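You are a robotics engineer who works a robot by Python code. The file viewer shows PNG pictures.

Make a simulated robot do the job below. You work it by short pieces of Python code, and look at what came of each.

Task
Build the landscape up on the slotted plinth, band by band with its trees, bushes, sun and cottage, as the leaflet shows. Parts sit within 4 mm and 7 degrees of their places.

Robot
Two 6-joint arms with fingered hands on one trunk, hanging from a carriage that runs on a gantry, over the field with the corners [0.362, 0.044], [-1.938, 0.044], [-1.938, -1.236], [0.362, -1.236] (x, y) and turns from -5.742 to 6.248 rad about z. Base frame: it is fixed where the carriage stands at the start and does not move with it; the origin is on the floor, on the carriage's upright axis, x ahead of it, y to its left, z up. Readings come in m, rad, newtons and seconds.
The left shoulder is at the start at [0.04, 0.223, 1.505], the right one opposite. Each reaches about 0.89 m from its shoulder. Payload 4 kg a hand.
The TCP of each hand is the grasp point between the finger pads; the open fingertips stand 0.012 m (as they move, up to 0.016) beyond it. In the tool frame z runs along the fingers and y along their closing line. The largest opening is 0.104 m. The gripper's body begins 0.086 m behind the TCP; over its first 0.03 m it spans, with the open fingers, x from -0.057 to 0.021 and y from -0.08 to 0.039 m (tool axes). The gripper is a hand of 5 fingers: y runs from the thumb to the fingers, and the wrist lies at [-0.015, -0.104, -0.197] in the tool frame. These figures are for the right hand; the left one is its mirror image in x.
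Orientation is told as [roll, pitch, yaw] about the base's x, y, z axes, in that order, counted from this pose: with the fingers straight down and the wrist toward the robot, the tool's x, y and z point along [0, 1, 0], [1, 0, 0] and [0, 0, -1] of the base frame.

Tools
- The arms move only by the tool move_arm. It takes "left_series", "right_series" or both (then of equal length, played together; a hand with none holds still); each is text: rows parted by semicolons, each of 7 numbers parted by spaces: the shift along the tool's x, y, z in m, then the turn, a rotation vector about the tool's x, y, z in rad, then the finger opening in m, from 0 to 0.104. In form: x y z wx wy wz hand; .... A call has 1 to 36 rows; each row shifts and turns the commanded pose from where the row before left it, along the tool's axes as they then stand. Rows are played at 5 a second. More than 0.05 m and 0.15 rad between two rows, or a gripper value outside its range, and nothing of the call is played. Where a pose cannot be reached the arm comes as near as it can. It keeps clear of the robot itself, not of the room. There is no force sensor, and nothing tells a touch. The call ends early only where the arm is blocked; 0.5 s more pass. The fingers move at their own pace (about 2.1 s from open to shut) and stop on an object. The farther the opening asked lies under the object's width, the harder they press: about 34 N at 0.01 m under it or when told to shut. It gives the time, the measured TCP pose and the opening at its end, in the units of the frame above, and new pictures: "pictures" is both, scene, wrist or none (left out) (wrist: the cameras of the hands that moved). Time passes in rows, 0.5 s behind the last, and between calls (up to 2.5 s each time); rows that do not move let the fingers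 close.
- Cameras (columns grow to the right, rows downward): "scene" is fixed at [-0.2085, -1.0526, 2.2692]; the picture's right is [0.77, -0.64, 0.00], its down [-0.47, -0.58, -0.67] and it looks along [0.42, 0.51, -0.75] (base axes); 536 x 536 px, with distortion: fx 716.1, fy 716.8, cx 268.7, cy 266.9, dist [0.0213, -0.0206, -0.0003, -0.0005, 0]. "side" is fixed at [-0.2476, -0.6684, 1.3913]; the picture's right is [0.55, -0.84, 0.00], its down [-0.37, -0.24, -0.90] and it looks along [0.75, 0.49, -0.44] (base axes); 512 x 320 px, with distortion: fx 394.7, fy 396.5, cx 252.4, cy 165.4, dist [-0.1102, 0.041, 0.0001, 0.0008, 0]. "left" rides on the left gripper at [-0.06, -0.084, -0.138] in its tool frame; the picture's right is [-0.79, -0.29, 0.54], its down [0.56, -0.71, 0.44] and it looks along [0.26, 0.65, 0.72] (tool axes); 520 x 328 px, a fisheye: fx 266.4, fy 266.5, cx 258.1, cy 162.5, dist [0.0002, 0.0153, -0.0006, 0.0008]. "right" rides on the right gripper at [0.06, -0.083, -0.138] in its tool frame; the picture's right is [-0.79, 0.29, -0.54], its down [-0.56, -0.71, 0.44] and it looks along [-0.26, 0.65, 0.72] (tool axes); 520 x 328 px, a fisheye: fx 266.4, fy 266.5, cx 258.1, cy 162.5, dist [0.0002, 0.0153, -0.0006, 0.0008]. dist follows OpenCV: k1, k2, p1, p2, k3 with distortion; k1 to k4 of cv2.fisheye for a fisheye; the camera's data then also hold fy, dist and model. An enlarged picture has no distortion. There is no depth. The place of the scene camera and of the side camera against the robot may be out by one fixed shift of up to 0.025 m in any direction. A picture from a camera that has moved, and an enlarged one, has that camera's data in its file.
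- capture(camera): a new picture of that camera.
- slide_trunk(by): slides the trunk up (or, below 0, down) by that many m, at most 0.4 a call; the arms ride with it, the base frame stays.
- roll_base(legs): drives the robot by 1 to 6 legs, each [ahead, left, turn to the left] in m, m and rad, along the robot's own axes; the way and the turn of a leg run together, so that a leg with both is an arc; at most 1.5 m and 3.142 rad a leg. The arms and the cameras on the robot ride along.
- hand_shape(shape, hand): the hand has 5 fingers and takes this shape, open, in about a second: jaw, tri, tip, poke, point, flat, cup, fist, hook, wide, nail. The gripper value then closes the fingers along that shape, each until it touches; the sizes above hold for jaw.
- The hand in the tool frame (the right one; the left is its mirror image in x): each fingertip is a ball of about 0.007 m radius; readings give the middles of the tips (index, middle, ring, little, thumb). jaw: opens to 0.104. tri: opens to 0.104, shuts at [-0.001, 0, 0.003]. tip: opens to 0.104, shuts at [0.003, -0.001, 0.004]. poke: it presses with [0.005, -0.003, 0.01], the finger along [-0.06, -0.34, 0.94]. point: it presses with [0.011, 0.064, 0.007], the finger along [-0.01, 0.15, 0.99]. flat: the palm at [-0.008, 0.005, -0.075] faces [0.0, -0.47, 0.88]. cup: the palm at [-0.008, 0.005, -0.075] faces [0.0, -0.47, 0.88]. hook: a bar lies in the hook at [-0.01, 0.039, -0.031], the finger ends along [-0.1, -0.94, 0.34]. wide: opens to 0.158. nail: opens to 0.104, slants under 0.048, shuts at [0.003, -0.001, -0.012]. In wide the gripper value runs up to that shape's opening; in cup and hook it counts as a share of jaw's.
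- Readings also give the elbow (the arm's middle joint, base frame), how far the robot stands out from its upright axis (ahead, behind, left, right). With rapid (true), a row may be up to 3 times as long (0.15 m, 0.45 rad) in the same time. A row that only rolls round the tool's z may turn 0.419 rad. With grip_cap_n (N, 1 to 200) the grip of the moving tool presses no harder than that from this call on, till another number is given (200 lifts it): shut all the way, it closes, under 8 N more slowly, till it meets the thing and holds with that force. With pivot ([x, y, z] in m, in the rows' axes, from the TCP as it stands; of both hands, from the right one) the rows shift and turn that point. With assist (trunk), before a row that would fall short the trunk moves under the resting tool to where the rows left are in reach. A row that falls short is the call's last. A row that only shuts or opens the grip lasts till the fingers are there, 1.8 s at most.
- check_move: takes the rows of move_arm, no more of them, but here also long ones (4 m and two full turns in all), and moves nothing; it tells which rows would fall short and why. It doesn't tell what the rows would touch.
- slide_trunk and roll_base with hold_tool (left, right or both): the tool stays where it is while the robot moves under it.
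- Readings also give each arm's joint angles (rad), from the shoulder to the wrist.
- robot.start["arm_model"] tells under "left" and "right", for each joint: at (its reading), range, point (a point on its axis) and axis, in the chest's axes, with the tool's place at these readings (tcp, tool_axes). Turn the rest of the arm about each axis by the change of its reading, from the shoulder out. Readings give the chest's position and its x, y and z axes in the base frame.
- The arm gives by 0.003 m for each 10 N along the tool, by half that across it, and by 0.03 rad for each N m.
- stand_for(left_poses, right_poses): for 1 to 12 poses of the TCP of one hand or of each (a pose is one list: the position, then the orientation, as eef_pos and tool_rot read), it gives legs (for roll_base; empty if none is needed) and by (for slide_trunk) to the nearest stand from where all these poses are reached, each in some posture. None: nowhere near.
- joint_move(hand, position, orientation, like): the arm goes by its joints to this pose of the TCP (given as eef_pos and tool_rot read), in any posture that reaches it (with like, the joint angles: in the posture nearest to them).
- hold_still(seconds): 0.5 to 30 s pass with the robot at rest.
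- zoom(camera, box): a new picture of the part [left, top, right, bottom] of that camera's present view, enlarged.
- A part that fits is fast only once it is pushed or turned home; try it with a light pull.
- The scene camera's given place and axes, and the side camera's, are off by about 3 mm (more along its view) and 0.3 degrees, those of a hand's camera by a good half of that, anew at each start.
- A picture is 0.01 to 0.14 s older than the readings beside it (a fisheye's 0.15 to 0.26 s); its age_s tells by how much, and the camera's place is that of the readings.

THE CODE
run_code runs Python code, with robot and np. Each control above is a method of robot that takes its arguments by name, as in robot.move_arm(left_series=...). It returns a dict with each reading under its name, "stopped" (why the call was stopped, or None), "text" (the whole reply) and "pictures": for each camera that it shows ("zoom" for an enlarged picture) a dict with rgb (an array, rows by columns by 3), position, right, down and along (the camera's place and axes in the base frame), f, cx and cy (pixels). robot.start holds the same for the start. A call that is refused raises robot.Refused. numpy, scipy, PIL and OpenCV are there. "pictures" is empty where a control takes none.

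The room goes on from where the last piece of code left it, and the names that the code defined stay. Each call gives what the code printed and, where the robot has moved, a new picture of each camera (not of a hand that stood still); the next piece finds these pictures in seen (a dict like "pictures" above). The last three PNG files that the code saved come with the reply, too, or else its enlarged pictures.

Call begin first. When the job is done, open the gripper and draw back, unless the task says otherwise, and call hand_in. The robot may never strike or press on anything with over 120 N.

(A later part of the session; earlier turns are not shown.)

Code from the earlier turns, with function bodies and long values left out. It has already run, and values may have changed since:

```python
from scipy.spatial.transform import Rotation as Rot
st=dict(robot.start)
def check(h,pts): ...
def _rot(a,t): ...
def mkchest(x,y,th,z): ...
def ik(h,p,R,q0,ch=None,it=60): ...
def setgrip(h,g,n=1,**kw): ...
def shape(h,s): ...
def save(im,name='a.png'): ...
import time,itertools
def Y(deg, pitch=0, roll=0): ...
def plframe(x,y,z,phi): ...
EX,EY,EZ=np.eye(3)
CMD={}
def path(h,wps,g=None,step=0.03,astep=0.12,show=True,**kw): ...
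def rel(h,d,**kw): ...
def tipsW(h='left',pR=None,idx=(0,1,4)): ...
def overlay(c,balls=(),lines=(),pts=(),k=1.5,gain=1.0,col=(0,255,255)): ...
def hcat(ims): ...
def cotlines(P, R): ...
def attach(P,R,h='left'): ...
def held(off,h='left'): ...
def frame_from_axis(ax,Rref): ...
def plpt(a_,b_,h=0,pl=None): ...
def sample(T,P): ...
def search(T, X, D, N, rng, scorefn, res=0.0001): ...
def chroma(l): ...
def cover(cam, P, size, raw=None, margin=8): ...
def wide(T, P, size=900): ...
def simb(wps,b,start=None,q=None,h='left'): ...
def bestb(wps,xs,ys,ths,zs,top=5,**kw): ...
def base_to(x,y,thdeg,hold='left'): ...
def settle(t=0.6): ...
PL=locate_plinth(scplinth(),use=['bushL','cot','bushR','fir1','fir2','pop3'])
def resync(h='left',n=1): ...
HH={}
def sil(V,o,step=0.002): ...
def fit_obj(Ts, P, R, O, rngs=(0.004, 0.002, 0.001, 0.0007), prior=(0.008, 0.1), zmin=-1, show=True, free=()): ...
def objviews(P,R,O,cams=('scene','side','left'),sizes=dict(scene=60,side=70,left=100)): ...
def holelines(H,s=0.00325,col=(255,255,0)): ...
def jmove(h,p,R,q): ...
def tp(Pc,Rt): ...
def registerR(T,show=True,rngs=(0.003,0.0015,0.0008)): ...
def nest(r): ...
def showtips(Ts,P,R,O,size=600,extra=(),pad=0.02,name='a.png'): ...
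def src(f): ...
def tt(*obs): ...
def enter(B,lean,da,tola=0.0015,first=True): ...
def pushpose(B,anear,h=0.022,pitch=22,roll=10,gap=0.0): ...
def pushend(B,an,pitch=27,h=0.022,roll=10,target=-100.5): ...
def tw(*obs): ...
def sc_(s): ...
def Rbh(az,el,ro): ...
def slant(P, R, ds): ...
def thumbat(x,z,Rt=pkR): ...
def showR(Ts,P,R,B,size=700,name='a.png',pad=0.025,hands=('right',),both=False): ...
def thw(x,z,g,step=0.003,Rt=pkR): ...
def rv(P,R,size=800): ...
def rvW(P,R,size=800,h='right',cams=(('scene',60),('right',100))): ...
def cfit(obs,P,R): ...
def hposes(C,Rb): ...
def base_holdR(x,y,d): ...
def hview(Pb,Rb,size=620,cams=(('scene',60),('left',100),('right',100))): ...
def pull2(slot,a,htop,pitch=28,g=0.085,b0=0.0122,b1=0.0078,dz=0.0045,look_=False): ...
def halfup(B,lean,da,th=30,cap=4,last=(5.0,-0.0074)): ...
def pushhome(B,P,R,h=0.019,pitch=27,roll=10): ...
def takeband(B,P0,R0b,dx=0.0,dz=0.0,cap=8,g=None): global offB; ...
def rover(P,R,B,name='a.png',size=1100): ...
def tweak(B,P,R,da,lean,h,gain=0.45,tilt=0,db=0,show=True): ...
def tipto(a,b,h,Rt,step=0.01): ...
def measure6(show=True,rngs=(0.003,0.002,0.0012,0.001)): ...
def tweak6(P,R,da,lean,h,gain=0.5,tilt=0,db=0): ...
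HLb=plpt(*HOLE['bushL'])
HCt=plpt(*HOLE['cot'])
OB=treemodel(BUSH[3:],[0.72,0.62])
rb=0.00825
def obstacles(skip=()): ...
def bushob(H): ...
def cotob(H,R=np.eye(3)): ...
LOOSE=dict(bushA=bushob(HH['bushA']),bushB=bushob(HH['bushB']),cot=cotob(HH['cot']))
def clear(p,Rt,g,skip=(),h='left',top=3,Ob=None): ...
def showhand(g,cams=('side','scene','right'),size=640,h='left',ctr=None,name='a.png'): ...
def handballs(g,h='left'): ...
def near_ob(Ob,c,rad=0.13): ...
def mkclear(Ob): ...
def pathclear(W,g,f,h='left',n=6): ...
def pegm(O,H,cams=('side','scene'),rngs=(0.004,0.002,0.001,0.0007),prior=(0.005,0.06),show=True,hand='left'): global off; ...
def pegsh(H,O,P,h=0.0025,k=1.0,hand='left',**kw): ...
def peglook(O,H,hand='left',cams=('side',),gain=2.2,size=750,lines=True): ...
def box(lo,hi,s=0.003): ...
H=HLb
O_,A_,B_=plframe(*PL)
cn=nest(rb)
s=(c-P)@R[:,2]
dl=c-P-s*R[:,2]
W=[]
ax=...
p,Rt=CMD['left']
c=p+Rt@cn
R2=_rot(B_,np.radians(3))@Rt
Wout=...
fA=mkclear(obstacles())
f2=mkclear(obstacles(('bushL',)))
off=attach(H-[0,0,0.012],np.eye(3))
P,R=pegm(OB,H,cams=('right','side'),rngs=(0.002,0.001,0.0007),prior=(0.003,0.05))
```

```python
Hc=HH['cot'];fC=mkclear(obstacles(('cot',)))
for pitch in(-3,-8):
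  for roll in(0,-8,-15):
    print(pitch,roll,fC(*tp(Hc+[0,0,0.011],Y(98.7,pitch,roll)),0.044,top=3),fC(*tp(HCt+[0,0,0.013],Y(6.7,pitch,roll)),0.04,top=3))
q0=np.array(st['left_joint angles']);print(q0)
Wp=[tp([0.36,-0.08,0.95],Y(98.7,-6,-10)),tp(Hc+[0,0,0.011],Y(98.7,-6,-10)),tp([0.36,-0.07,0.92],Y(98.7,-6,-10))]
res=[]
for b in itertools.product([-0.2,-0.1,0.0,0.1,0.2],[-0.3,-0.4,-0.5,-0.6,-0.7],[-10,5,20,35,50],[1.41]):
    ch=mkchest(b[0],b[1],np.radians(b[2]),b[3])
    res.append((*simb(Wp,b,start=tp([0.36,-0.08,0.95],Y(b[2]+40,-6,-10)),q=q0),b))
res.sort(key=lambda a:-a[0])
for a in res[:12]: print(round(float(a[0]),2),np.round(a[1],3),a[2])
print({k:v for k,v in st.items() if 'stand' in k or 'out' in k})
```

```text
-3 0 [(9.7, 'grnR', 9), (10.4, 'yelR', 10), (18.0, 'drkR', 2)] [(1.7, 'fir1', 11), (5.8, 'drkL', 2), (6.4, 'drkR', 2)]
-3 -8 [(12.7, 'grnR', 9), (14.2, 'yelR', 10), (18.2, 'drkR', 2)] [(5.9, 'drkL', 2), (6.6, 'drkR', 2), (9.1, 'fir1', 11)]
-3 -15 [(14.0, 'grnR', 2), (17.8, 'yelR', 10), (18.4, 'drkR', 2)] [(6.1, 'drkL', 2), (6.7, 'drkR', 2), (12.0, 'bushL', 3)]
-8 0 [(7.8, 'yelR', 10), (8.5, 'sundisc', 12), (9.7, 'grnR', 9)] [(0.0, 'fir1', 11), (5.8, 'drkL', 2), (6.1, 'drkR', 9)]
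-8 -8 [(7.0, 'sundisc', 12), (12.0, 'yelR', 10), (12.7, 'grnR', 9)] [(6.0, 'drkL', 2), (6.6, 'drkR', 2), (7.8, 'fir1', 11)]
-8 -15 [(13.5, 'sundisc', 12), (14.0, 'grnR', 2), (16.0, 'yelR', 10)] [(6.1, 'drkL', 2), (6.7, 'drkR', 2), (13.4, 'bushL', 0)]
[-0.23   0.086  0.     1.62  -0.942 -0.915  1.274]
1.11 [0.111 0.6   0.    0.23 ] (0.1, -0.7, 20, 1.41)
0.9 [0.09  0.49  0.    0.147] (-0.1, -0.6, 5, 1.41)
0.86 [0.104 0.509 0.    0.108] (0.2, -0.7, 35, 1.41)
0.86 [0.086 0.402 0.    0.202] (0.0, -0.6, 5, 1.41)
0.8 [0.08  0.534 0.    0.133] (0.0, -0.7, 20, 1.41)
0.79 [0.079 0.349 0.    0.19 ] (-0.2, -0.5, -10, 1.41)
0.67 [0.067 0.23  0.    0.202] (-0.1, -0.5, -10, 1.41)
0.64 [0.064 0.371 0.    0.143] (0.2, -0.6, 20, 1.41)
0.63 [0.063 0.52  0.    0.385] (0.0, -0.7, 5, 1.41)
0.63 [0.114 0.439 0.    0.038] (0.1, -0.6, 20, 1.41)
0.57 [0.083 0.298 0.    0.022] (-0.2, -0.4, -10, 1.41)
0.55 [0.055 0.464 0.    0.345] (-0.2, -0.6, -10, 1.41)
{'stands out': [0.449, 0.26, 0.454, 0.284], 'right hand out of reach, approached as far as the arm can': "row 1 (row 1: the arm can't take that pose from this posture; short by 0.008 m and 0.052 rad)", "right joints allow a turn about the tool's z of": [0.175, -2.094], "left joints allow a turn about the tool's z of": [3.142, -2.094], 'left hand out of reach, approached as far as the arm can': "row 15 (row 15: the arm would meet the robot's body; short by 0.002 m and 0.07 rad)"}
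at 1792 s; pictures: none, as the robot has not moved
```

```python
def cotshow(P,R,cams=('side','scene','right'),size=620,tips=True,name='a.png',H=None,pad=0.012,gain=1.4,reg=False):
    L=cotlines(P,R);V=np.vstack(L);VV=np.vstack([V+d*pad for d in np.r_[np.eye(3),-np.eye(3)]]+([] if H is None else [H[None]]));ims=[];Ws=[]
    for c in cams:
        T=cover(c,VV,dict(scene=60,side=70,left=110,right=87)[c]);W=wide(T,VV,size);Ws.append(W)
        ims.append(overlay(W,lines=L+([] if H is None else [holelines(H)]),balls=[(t,0.007) for t in tipsW('left',idx=(0,4))] if tips else [],k=1,gain=gain))
    save(hcat(ims),name);return Ws
Pc0=Hc+[0,0,0.0168];Ws=cotshow(Pc0,np.eye(3),tips=False)
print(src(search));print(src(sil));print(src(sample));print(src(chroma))
```

```text
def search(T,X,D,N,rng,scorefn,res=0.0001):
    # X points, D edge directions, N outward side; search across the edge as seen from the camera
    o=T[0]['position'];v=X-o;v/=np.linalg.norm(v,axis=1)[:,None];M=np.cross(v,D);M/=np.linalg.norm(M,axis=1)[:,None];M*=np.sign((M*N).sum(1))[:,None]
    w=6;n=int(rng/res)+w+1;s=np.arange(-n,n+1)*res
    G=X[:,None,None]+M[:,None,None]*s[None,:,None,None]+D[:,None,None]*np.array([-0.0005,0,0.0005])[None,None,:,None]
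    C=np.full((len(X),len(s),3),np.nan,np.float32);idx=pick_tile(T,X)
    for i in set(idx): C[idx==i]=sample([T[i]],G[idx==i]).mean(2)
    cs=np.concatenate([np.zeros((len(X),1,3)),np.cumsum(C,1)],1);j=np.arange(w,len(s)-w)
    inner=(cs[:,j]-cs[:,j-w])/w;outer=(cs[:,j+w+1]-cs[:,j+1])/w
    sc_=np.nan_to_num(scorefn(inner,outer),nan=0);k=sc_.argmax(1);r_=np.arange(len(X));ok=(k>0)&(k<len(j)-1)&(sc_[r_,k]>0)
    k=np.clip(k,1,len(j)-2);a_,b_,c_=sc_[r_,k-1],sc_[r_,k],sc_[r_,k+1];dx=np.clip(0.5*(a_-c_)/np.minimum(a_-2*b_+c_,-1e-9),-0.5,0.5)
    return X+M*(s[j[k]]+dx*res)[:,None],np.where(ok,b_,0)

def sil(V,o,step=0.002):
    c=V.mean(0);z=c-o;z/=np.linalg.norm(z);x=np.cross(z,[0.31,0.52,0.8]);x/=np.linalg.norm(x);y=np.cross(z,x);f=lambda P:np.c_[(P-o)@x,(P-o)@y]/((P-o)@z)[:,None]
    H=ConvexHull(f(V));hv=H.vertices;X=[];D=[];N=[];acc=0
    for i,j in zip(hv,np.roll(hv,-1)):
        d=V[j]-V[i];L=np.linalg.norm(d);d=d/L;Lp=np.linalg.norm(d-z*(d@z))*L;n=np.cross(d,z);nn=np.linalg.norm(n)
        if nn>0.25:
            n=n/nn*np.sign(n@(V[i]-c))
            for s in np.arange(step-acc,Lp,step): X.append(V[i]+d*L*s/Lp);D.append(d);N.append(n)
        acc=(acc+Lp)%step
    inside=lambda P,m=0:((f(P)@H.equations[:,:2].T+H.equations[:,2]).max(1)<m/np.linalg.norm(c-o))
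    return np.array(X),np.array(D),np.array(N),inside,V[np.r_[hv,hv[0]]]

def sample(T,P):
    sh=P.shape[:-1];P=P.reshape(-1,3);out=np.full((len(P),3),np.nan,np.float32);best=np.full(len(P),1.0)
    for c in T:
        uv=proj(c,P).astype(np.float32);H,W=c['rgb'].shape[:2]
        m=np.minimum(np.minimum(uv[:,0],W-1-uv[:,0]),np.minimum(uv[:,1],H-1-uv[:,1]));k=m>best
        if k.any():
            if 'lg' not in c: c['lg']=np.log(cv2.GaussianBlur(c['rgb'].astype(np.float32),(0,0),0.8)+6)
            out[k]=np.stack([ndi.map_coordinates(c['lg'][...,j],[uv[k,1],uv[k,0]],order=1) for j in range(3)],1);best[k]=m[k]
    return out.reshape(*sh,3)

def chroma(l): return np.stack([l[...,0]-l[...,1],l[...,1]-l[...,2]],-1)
at 1792 s; pictures: a.png
```

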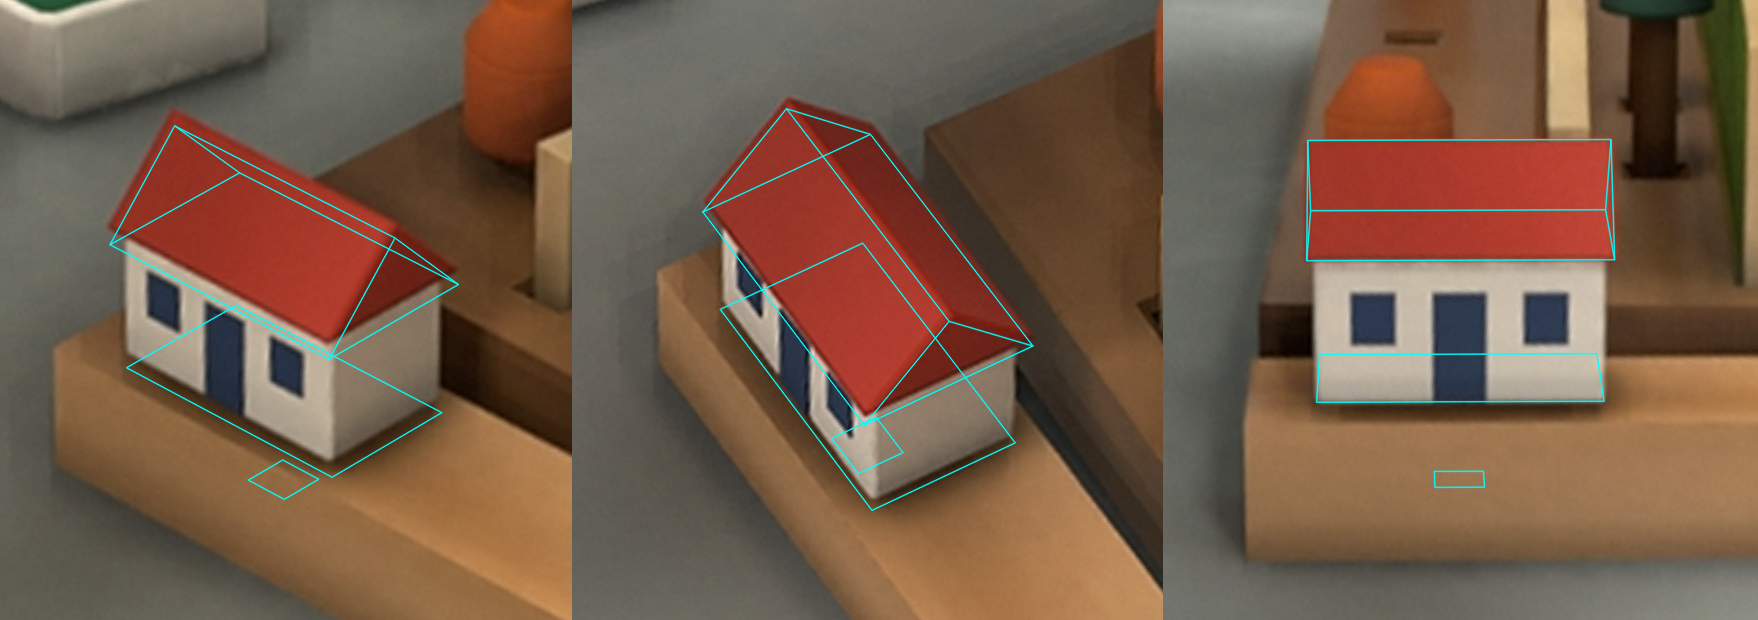

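```python
def cotmodel(E=28.6):
    rep=lambda v:np.repeat(np.array(v,float)/1000,7,axis=0)
    roof=[(sx*10.4,sy*16.8,E) for sx in(-1,1) for sy in(-1,1)]+[(0,sy*16.8,E+10.9) for sy in(-1,1)]
    body=[(sx*8.9,sy*15.9,z) for sx in(-1,1) for sy in(-1,1) for z in(E-16.7,E)]
    peg=[(sx*2.7,sy*2.7,z) for sx in(-1,1) for sy in(-1,1) for z in(0,E-16.7)]
    return dict(parts=[(rep(peg),np.array([0.42,0.38])),(rep(roof),np.array([1.0,0.15])),(rep(body),np.array([0.04,0.08]))])
OC=cotmodel()
P0=Hc+[0,0,0.0186-0.0286];Ts=objviews(P0,np.eye(3),OC,cams=('scene','side'));V=np.vstack([P0+v for v,_ in OC['parts']])
G=np.array([plpt(a_,b_) for a_ in(-0.1,0,0.1) for b_ in(-0.075,0.0,0.075)]);Ts.append(registerR(cover('right',np.vstack([V,G]),87)))
for T in Ts: print(np.round(chroma(sample(T,np.array([P0+[-0.005,0,0.034],P0+[-0.009,0.0055,0.015]]))),2))
P1,R1=fit_obj(Ts,P0,np.eye(3),OC,zmin=0.8175,rngs=(0.002,0.001,0.0007),prior=(0.004,0.08));showtips(Ts,P1,R1,OC,size=620,pad=0.008);print(P1,Rot.from_matrix(R1).as_rotvec(degrees=True))
Pc1,Rc1=P1.copy(),R1.copy()
```

```text
right reg [-0.09 -0.15  0.03] n [0, 29, 9] inl 29 med 0.14
[[0.96 0.23]
 [0.08 0.1 ]]
[[1.02 0.26]
 [0.09 0.12]]
[[1.   0.23]
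 [0.07 0.09]]
fit d [-0.   0.2 -0.5] +- [0.3 0.2 0.1] rot [-0.2  0.7  0. ] n [55, 52, 56] inl 130 med 0.14 camshift []
[ 0.3695 -0.0802  0.8063] [-0.198   0.7281  0.032 ]
at 1792 s; pictures: a.png
```

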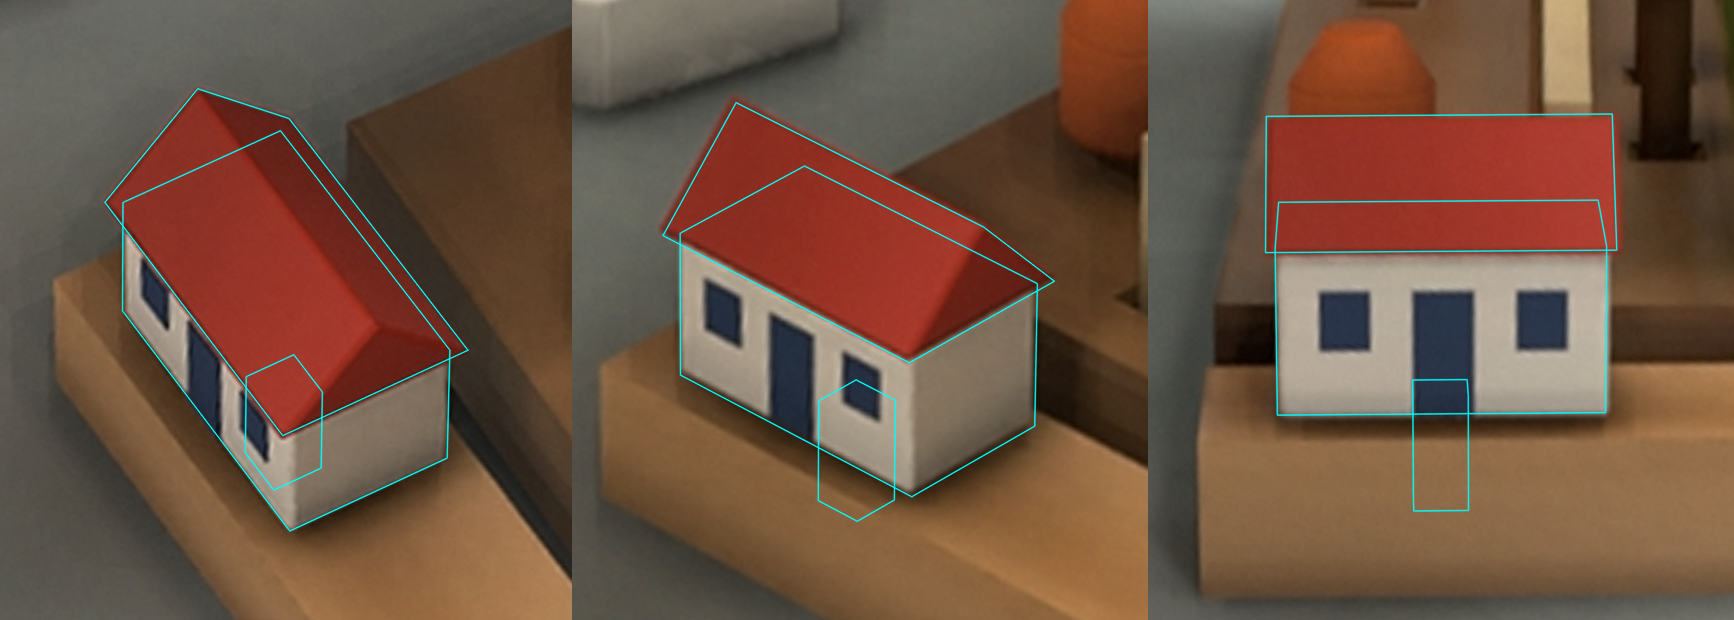

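```python
KC=(-0.12,-0.58,3,1.41);print(simb(Wp,KC,start=tp([0.36,-0.08,0.95],Y(43,-6,-10)),q=q0))
path('left',[tp([0.47,-0.04,0.96],Y(-4,-14,0)),tp([0.45,-0.05,1.02],Y(0,-8,-5))],show=False)
base_to(-0.2,-0.02,-50,hold='left');base_to(-0.3,-0.1,-50,hold=None);resync()
shape('left','tip');setgrip('left',0.032,n=2);settle(0.5);print(st['left_fingertips'],st['left_opening'])
TIP32=np.array(st['left_fingertips'])
w=tp([0.39,-0.18,1.03],Y(46,-6,-10));print(check('left',[w]));path('left',[w],g=0.044,astep=0.12);print(np.round(st['left_joint angles'],2))
```

```text
(np.float64(0.8698746421921244), (np.float64(0.08698746421921244), np.float64(0.47057549629568407), np.float64(9.068585039749288e-05), np.float64(0.13708362331414956)))
base [ -0.199  -0.02  -50.059   1.409] left [0.4489, -0.0495, 1.023] [-0.087, -0.137, -0.005]
base [ -0.3    -0.101 -49.977   1.41 ] left [0.3473, -0.1296, 1.0213] [-0.087, -0.135, -0.003]
[[-0.0069, 0.0226, 0.0037], [0.0103, -0.0029, -0.0482], [0.0261, -0.0073, -0.0556], [0.0418, -0.0101, -0.0622], [0.0002, -0.0255, 0.0029]] 0.0319
every row is in reach
left fingertips at the last pose, as now bent (base frame): [[0.413, -0.17, 1.034], [0.374, -0.174, 1.079], [0.358, -0.165, 1.083], [0.344, -0.156, 1.087], [0.375, -0.199, 1.029]]
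left at [ 0.3894 -0.1816  1.0349] meas-cmd [-1.3 -0.4  1.1] [ 0.2  -0.07 -0.15] open 0.0421
[ 0.34  0.21  0.    1.55 -0.57 -1.73  1.52]
at 1804 s; pictures: scene, right, left, side
```

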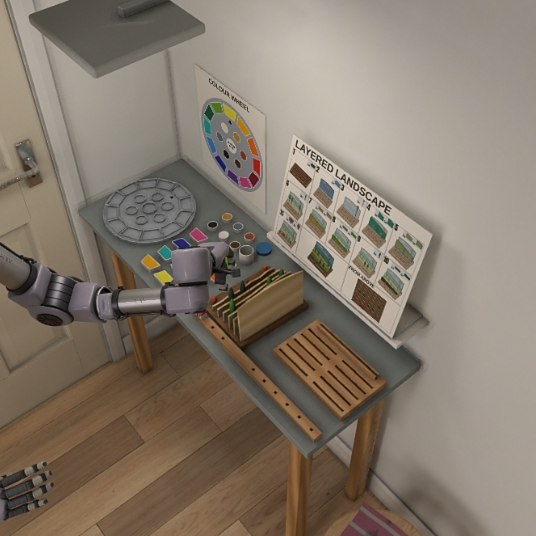

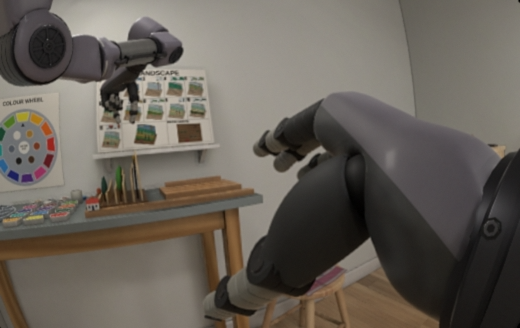

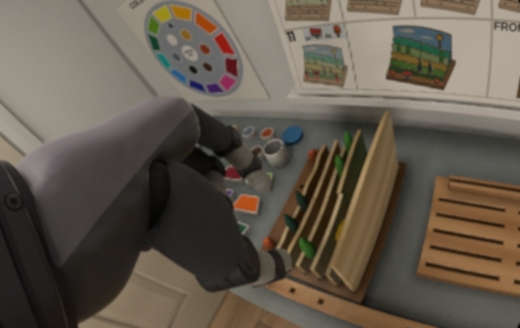

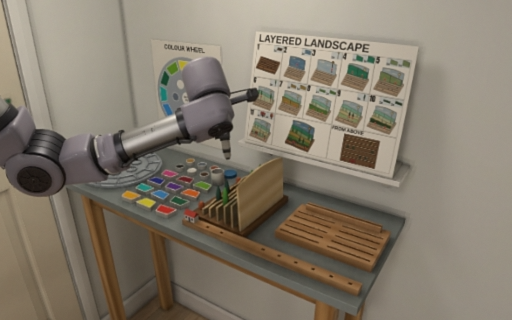

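```python
r=base_to(-0.23,-0.34,-24,hold=None);print(r['stopped']);r=base_to(KC[0],KC[1],KC[2],hold=None);print(r['stopped']);resync()
midC=(TIP32[0]+TIP32[4])/2;dv=TIP32[0]-TIP32[4];dyaw=np.degrees(np.arctan2(-dv[0],dv[1]));print(midC,dyaw)
def tc(Pc,Rt): return (np.array(Pc)-Rt@midC,Rt)
RtC=Y(90+dyaw,-3,-10);print('pinch line',np.round(RtC@dv/np.linalg.norm(dv),3))
Cp=Pc1+Rc1@[0,0,0.0222];print(Cp)
W=[tc(Cp+[-0.01,0,0.12],RtC),tc(Cp+[0,0,0.035],RtC)];print(check('left',W+[tc(Cp,RtC)]));print(pathclear(W+[tc(Cp,RtC)],0.044,fC))
```

```text
base [ -0.236  -0.339 -24.499   1.41 ] left [0.4228, -0.115, 1.0342] [-0.171, -0.109, 1.244]
None
base [-0.118 -0.583  2.878  1.41 ] left [0.3628, -0.0807, 1.0349] [-0.173, -0.109, 1.722]
None
[-0.0034 -0.0014  0.0033] 8.396747454198909
pinch line [0.001 0.998 0.061]
[ 0.3698 -0.0801  0.8285]
every row is in reach
left fingertips at the last pose, as now bent (base frame): [[0.37, -0.05, 0.83], [0.348, -0.087, 0.875], [0.332, -0.094, 0.88], [0.316, -0.1, 0.884], [0.37, -0.109, 0.827]]
[(70.9, 'pop3', 2), (22.1, 'grnR', 2), (18.6, 'grnR', 9)]
at 1808 s; pictures: scene, right, left, side
```

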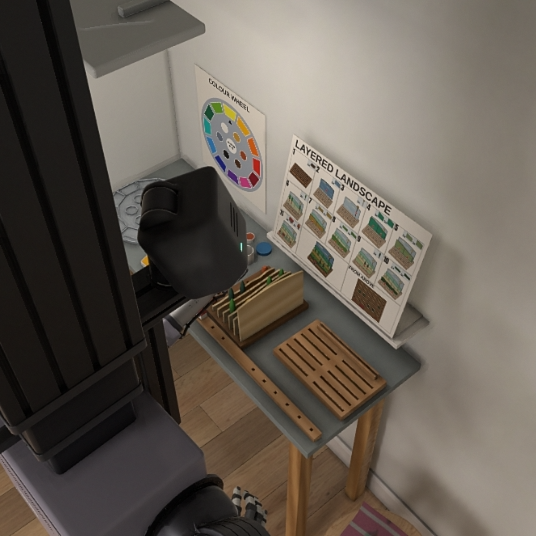

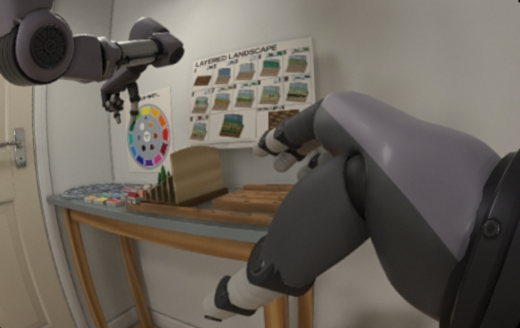

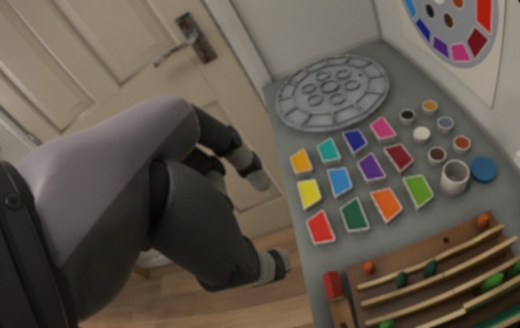

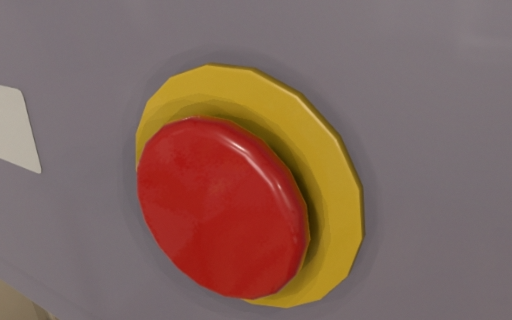

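```python
path('left',[(W[0][0],RtC,0.044,0.02),(W[1][0],RtC,0.044,0.01)],show=False);settle(0.5)
print([np.round((t_-Cp)*1000,1) for t_ in tipsW('left',idx=(0,4))])
Ws=cotshow(Pc1+Rc1@[0,0,0.0286],Rc1,cams=('left','right','scene'),pad=0.03)
```

```text
[array([-2.1, 28.5, 36.1]), array([ -2. , -30.2,  32.7])]
at 1812 s; pictures: scene, left, side, a.png
```

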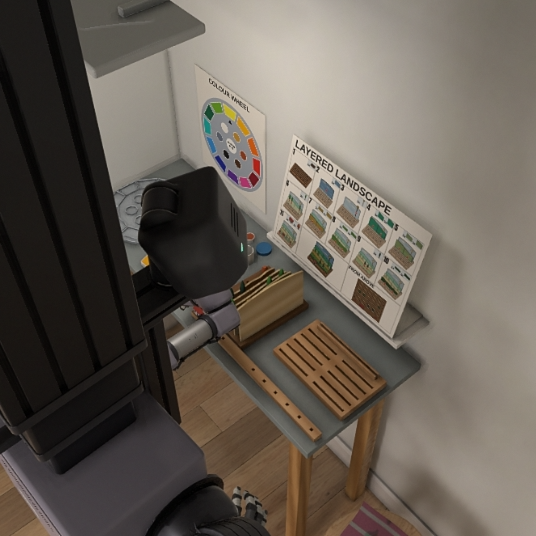

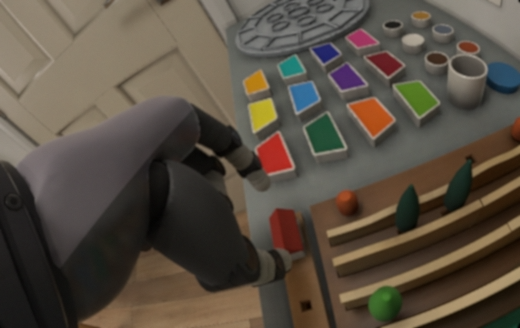

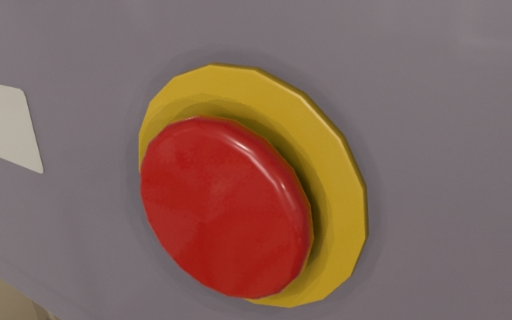

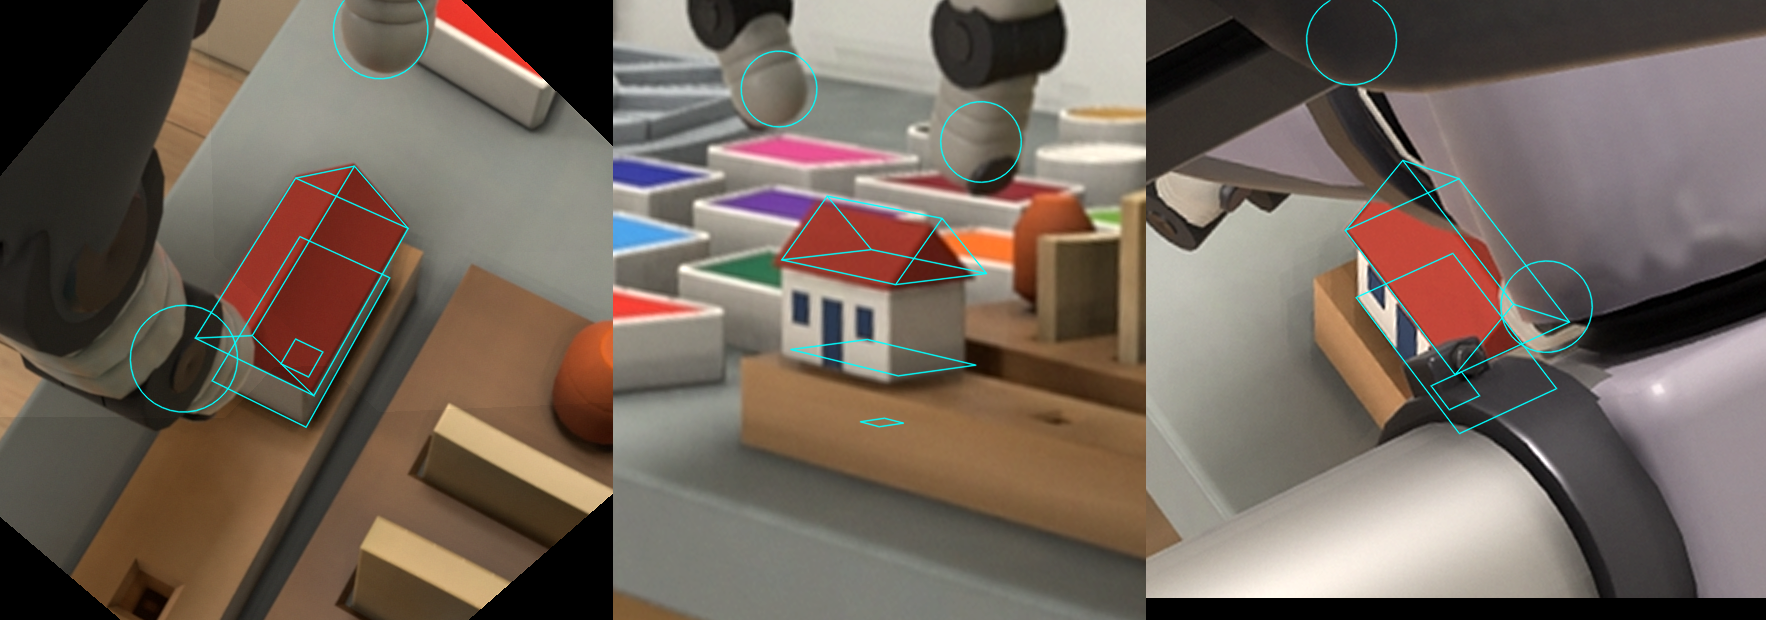

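```python
RtC=Y(90+dyaw,-0.5,-10);e=np.array([-0.0018,-0.0006,0]);Cp=Pc1+Rc1@[0,0,0.0225]
t0=tc(Cp+[0,0,0.025]-e,RtC);t1=tc(Cp-e,RtC)
path('left',[(t0[0],RtC,0.044,0.005),(t1[0],RtC,0.044,0.005)],show=False);settle(0.5)
tt=[np.round((t_-Cp)*1000,1) for t_ in tipsW('left',idx=(0,4))];print(tt)
Ws=cotshow(Pc1+Rc1@[0,0,0.0286],Rc1,cams=('left','right'),pad=0.02,size=750)
```

```text
[array([ 1.4, 30. , -0.3]), array([  1.5, -28.7,  -0.9])]
at 1815 s; pictures: scene, left, side, a.png
```

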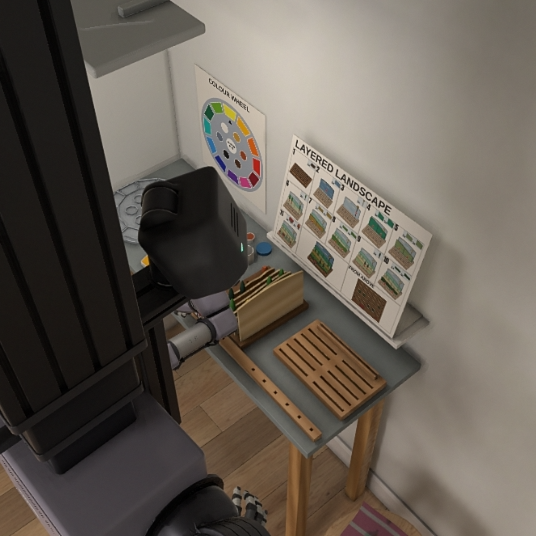

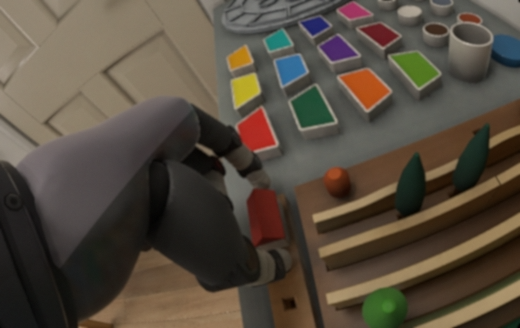

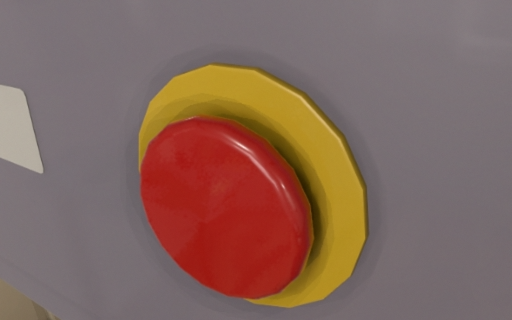

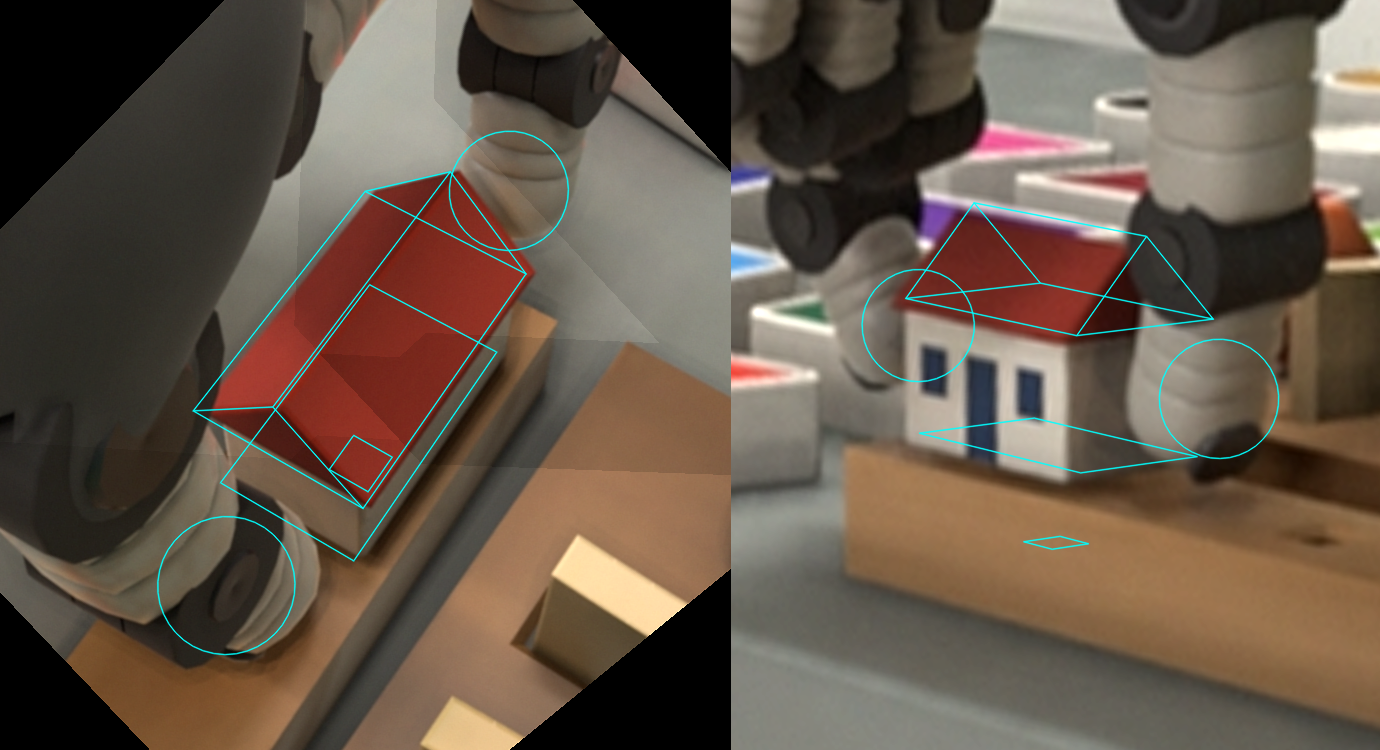

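```python
rel('left',[-0.0006,-0.0004,0.0005],step=0.002,show=False)
setgrip('left',0.0,grip_cap_n=6);settle(1.0);print(st['left_opening'],[np.round((t_-Cp)*1000,1) for t_ in tipsW('left',idx=(0,4))]);resync()
off=attach(Pc1,Rc1);p=CMD['left'][0]
path('left',[(p+[0,0,0.016],None,None,0.003),(p+[-0.004,0,0.04],None,None,0.008)],show=False);settle()
P,R=held(off);Ws=cotshow(P+R@[0,0,0.0286],R,cams=('left','right'),pad=0.015,size=750);print(st['left_opening'])
```

```text
0.0284 [array([-0.5, 19.7,  0. ]), array([ -2.2, -23.5,  -1.5])]
0.0283
at 1821 s; pictures: scene, left, side, a.png
```

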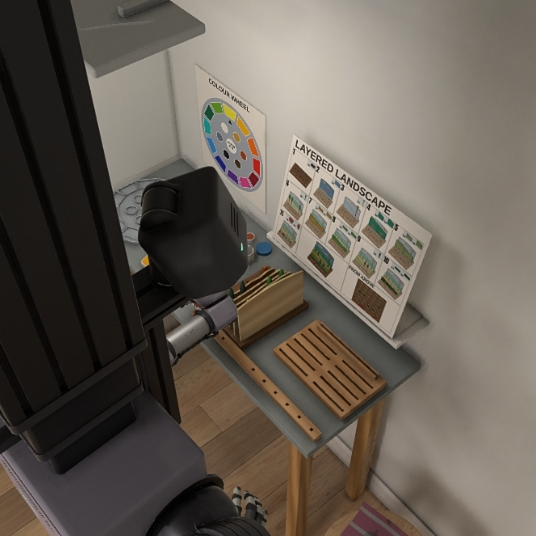

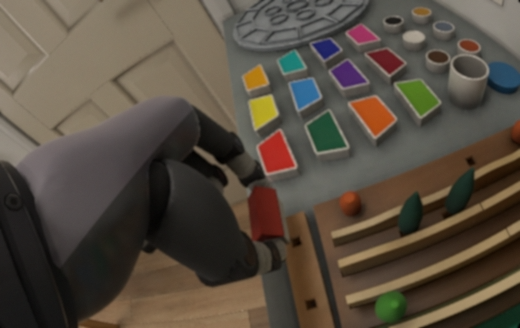

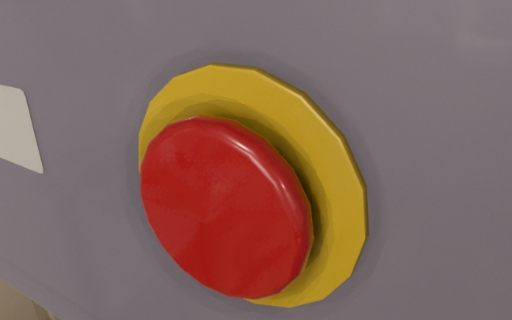

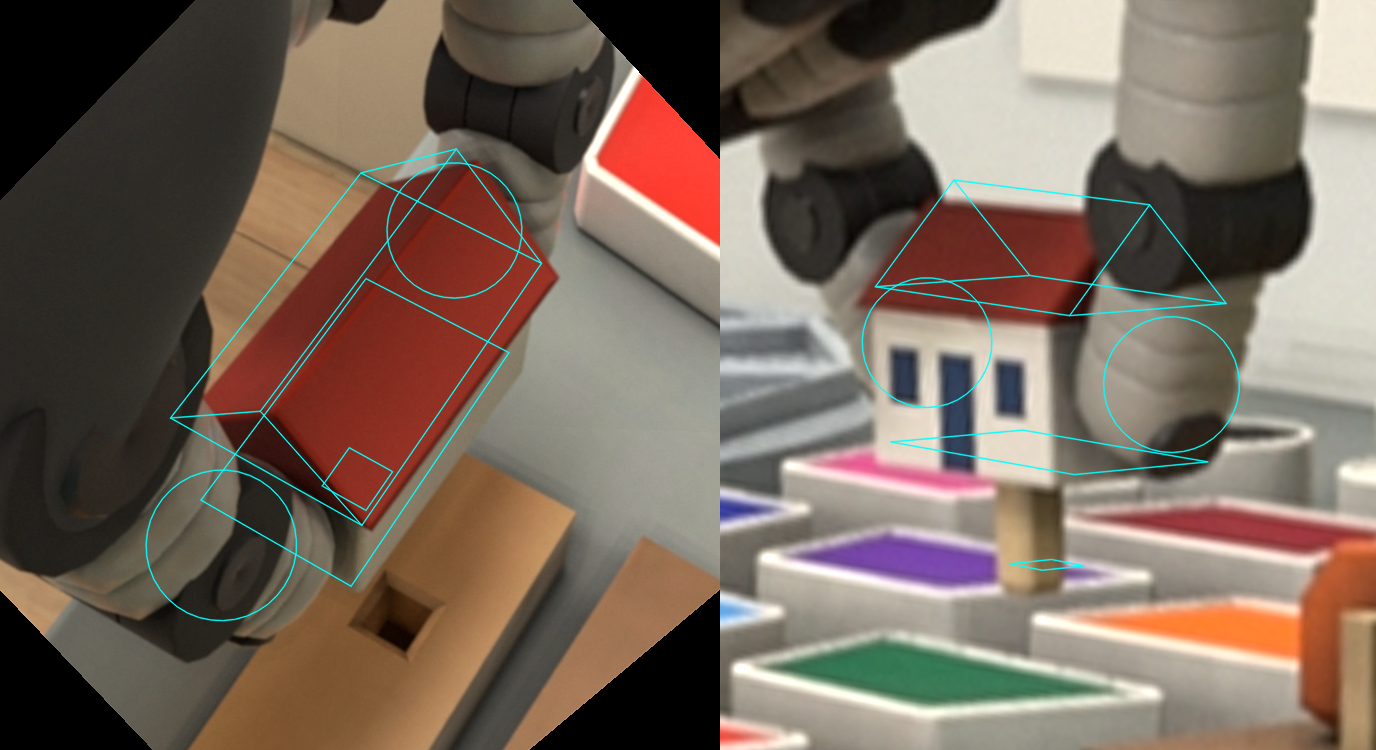

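```python
LOOSE.pop('cot',None);fC=mkclear(obstacles())
q0=np.array(st['left_joint angles'])
c1=np.array([0.39,-0.05,0.925]);c2=np.array([0.43,-0.035,0.91])
w1=tc([0.366,-0.075,0.925],RtC);w2=tc(c1,Y(60,-2,-10));w3=tc(c1,Y(20,-2,-10));w4=tc(c2,Y(6.4,-2,-10))
print(pathclear([w1,w2,w3,w4],0.03,fC))
print(simb([w1,w2],KC))
for b in[(-0.15,-0.45,-10),(-0.2,-0.33,-24)]: print(b,simb([w2],b+(1.41,),start=w2,q=q0))
print(simb([w3],(-0.2,-0.33,-24,1.41),start=w2,q=q0))
for b in[(-0.19,-0.18,-37),(-0.18,-0.04,-50)]: print(b,simb([w3],b+(1.41,),start=w3,q=q0))
Wc_=[tc(HCt+[0,0.02,0.06],Y(6.4,-2,-10)),tc(HCt+[0,0,0.012],Y(6.4,-4,-10))]
bestb(Wc_,[-0.16,-0.12,-0.08],[-0.04,0.0,0.04],[-55,-50,-45],[1.41],start=w4,q=q0,top=4)
```

```text
[(37.2, 'grnR', 2), (68.0, 'pop3', 2), (70.7, 'fir2', 0), (62.4, 'fir2', 0)]
(np.float64(1.1140495945772644), (np.float64(0.11496039266000102), np.float64(0.5167853685918251), np.float64(9.075079661455017e-05), np.float64(0.1842148783731793)))
(-0.15, -0.45, -10) (np.float64(1.317207528733885), (np.float64(0.1317207528733885), np.float64(0.7240773779310985), np.float64(7.04987143034629e-05), np.float64(0.3762326571458462)))
(-0.2, -0.33, -24) (np.float64(1.2774992767060844), (np.float64(0.12774992767060844), np.float64(0.5695925212676924), np.float64(6.805731534261747e-05), np.float64(0.36637911668149425)))
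(np.float64(1.105299126564463), (np.float64(0.11052991265644631), np.float64(0.5695925212676924), np.float64(7.083669662463002e-05), np.float64(0.36637911668149425)))
(-0.19, -0.18, -37) (np.float64(1.0966501746535313), (np.float64(0.10966501746535315), np.float64(0.5708342295920945), np.float64(3.355124556229736e-05), np.float64(0.46068603811270686)))
(-0.18, -0.04, -50) (np.float64(1.1721128054575891), (np.float64(0.11721128054575893), np.float64(0.5644057316155526), np.float64(4.281233156230623e-06), np.float64(0.2815191088540345)))
1.13 [0.113 0.46  0.    0.234] (-0.08, 0.0, -55, 1.41)
1.12 [0.112 0.522 0.    0.342] (-0.12, 0.0, -55, 1.41)
1.11 [0.111 0.577 0.    0.237] (-0.12, 0.04, -55, 1.41)
1.11 [0.111 0.451 0.    0.256] (-0.08, -0.04, -50, 1.41)
at 1821 s; pictures: none, as the robot has not moved
```

```python
path('left',[(w1[0],w1[1],None,0.015),(w2[0],w2[1],None,0.015)],astep=0.07,show=False)
base_to(-0.2,-0.33,-24,hold='left');resync()
path('left',[(w3[0],w3[1],None,0.015)],astep=0.07,show=False)
base_to(-0.18,-0.04,-50,hold='left');resync()
path('left',[(w4[0],w4[1],None,0.015)],astep=0.07,show=False)
base_to(-0.10,0.0,-52,hold='left');settle(0.5);resync()
t=tc(HCt+[-0.005,0.015,0.05],Y(6.4,-2,-10));path('left',[(t[0],t[1],None,0.012)],show=False);settle(0.5)
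print(st['left_opening']);P,R=held(off);Ws=cotshow(P+R@[0,0,0.0286],R,cams=('left','right','side'),pad=0.012,size=620,H=HCt)
```

```text
base [ -0.197  -0.325 -24.361   1.408] left [0.3911, -0.0449, 0.9278] [-0.18, -0.037, 1.043]
base [ -0.183  -0.04  -50.006   1.408] left [0.3869, -0.0477, 0.9264] [-0.17, -0.036, 0.348]
base [ -0.104  -0.003 -51.925   1.409] left [0.4263, -0.0336, 0.914] [-0.175, -0.037, 0.106]
0.0257
at 1845 s; pictures: scene, right, left, side, a.png
```

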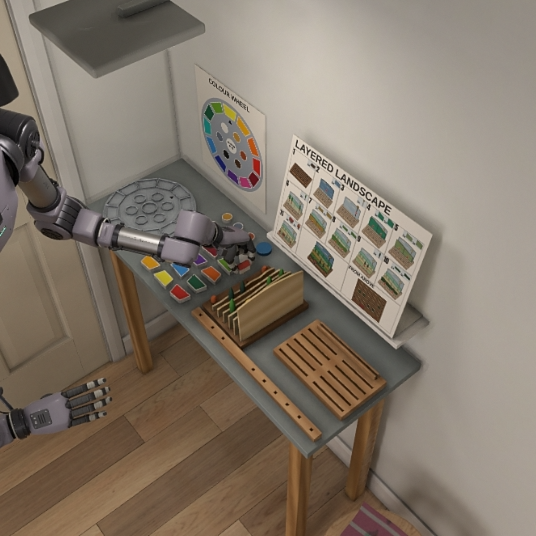

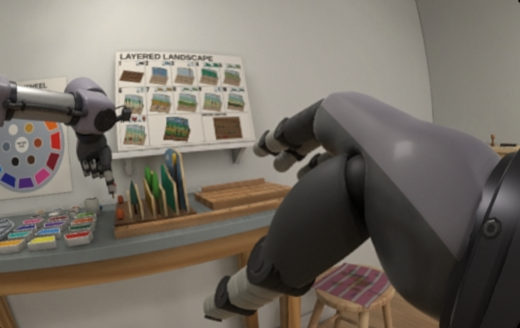

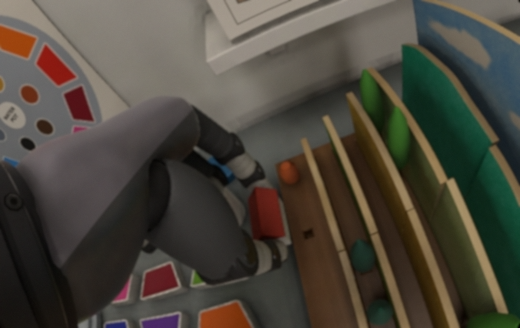

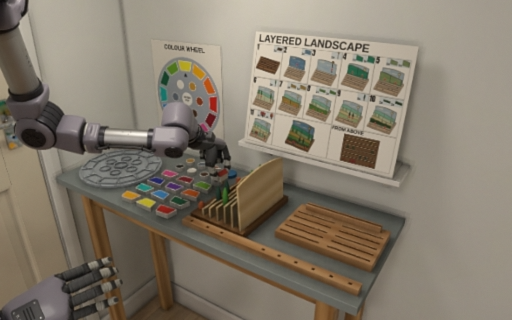

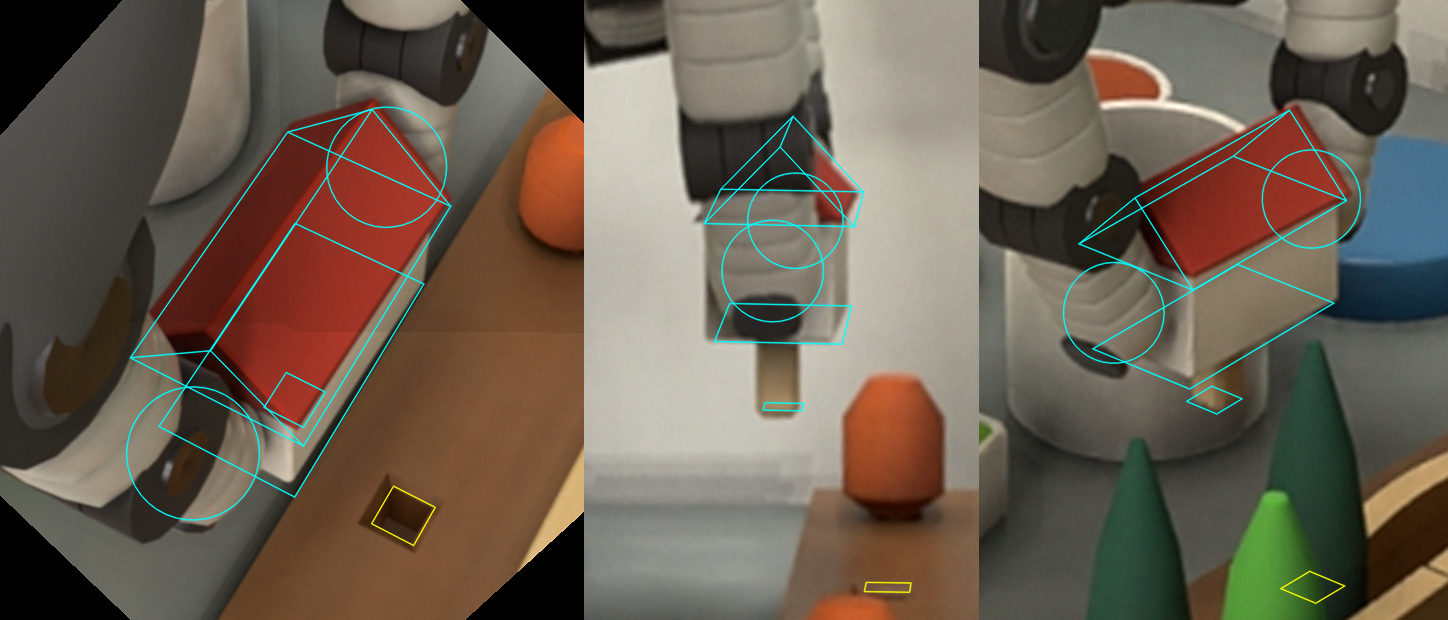

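```python
def cotmodel(E=29.6,w=2.95):
    rep=lambda v:np.repeat(np.array(v,float)/1000,7,axis=0)
    roof=[(sx*10.4,sy*16.8,E) for sx in(-1,1) for sy in(-1,1)]+[(0,sy*16.8,E+10.9) for sy in(-1,1)]
    body=[(sx*8.9,sy*15.9,z) for sx in(-1,1) for sy in(-1,1) for z in(E-16.7,E)]
    peg=[(sx*w,sy*w,z) for sx in(-1,1) for sy in(-1,1) for z in(0.8,E-16.7)]+[(sx*(w-0.8),sy*(w-0.8),0) for sx in(-1,1) for sy in(-1,1)]
    return dict(parts=[(rep(peg),np.array([0.25,0.38])),(rep(roof),np.array([1.0,0.23])),(rep(body),np.array([0.08,0.1]))])
OC=cotmodel();P,R=held(off);off=attach(P-R[:,2]*0.001,R)
O_,A_,B_=plframe(*PL);RC0=np.c_[B_,-A_,EZ];print(np.linalg.det(RC0))
def cotrep(P,R): print('  cottage turn about (a,b,z) deg',np.round(np.c_[A_,B_,EZ].T@Rot.from_matrix(R@RC0.T).as_rotvec(degrees=True),1))
P,R=pegm(OC,HCt,cams=('right','side'),rngs=(0.003,0.002,0.001,0.0007),prior=(0.005,0.1));cotrep(P,R)
```

```text
1.0
cam reg d [-0.5 -0.6  0. ] [-0.04  0.03 -0.01] n 44 inl 44 med 0.05
right reg [ 0.05 -0.11 -0.01] n [0, 41, 6] inl 41 med 0.06
fit d [-0.5 -0.4  1.1] +- [0.3 0.2 0.2] rot [-0.   1.6 -1. ] n [45, 12, 41] inl 87 med 0.1 camshift []
  foot-hole mm [  4.8 -14.4  27.3] lean (near, back) deg [-0.4  0.6] pinch in tree mm [-6.  -0.3 21.5] axis in tool [-10.7   2.3] open 0.0257
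  cottage turn about (a,b,z) deg [-0.6 -0.4 -0.7]
at 1845 s; pictures: a.png
```

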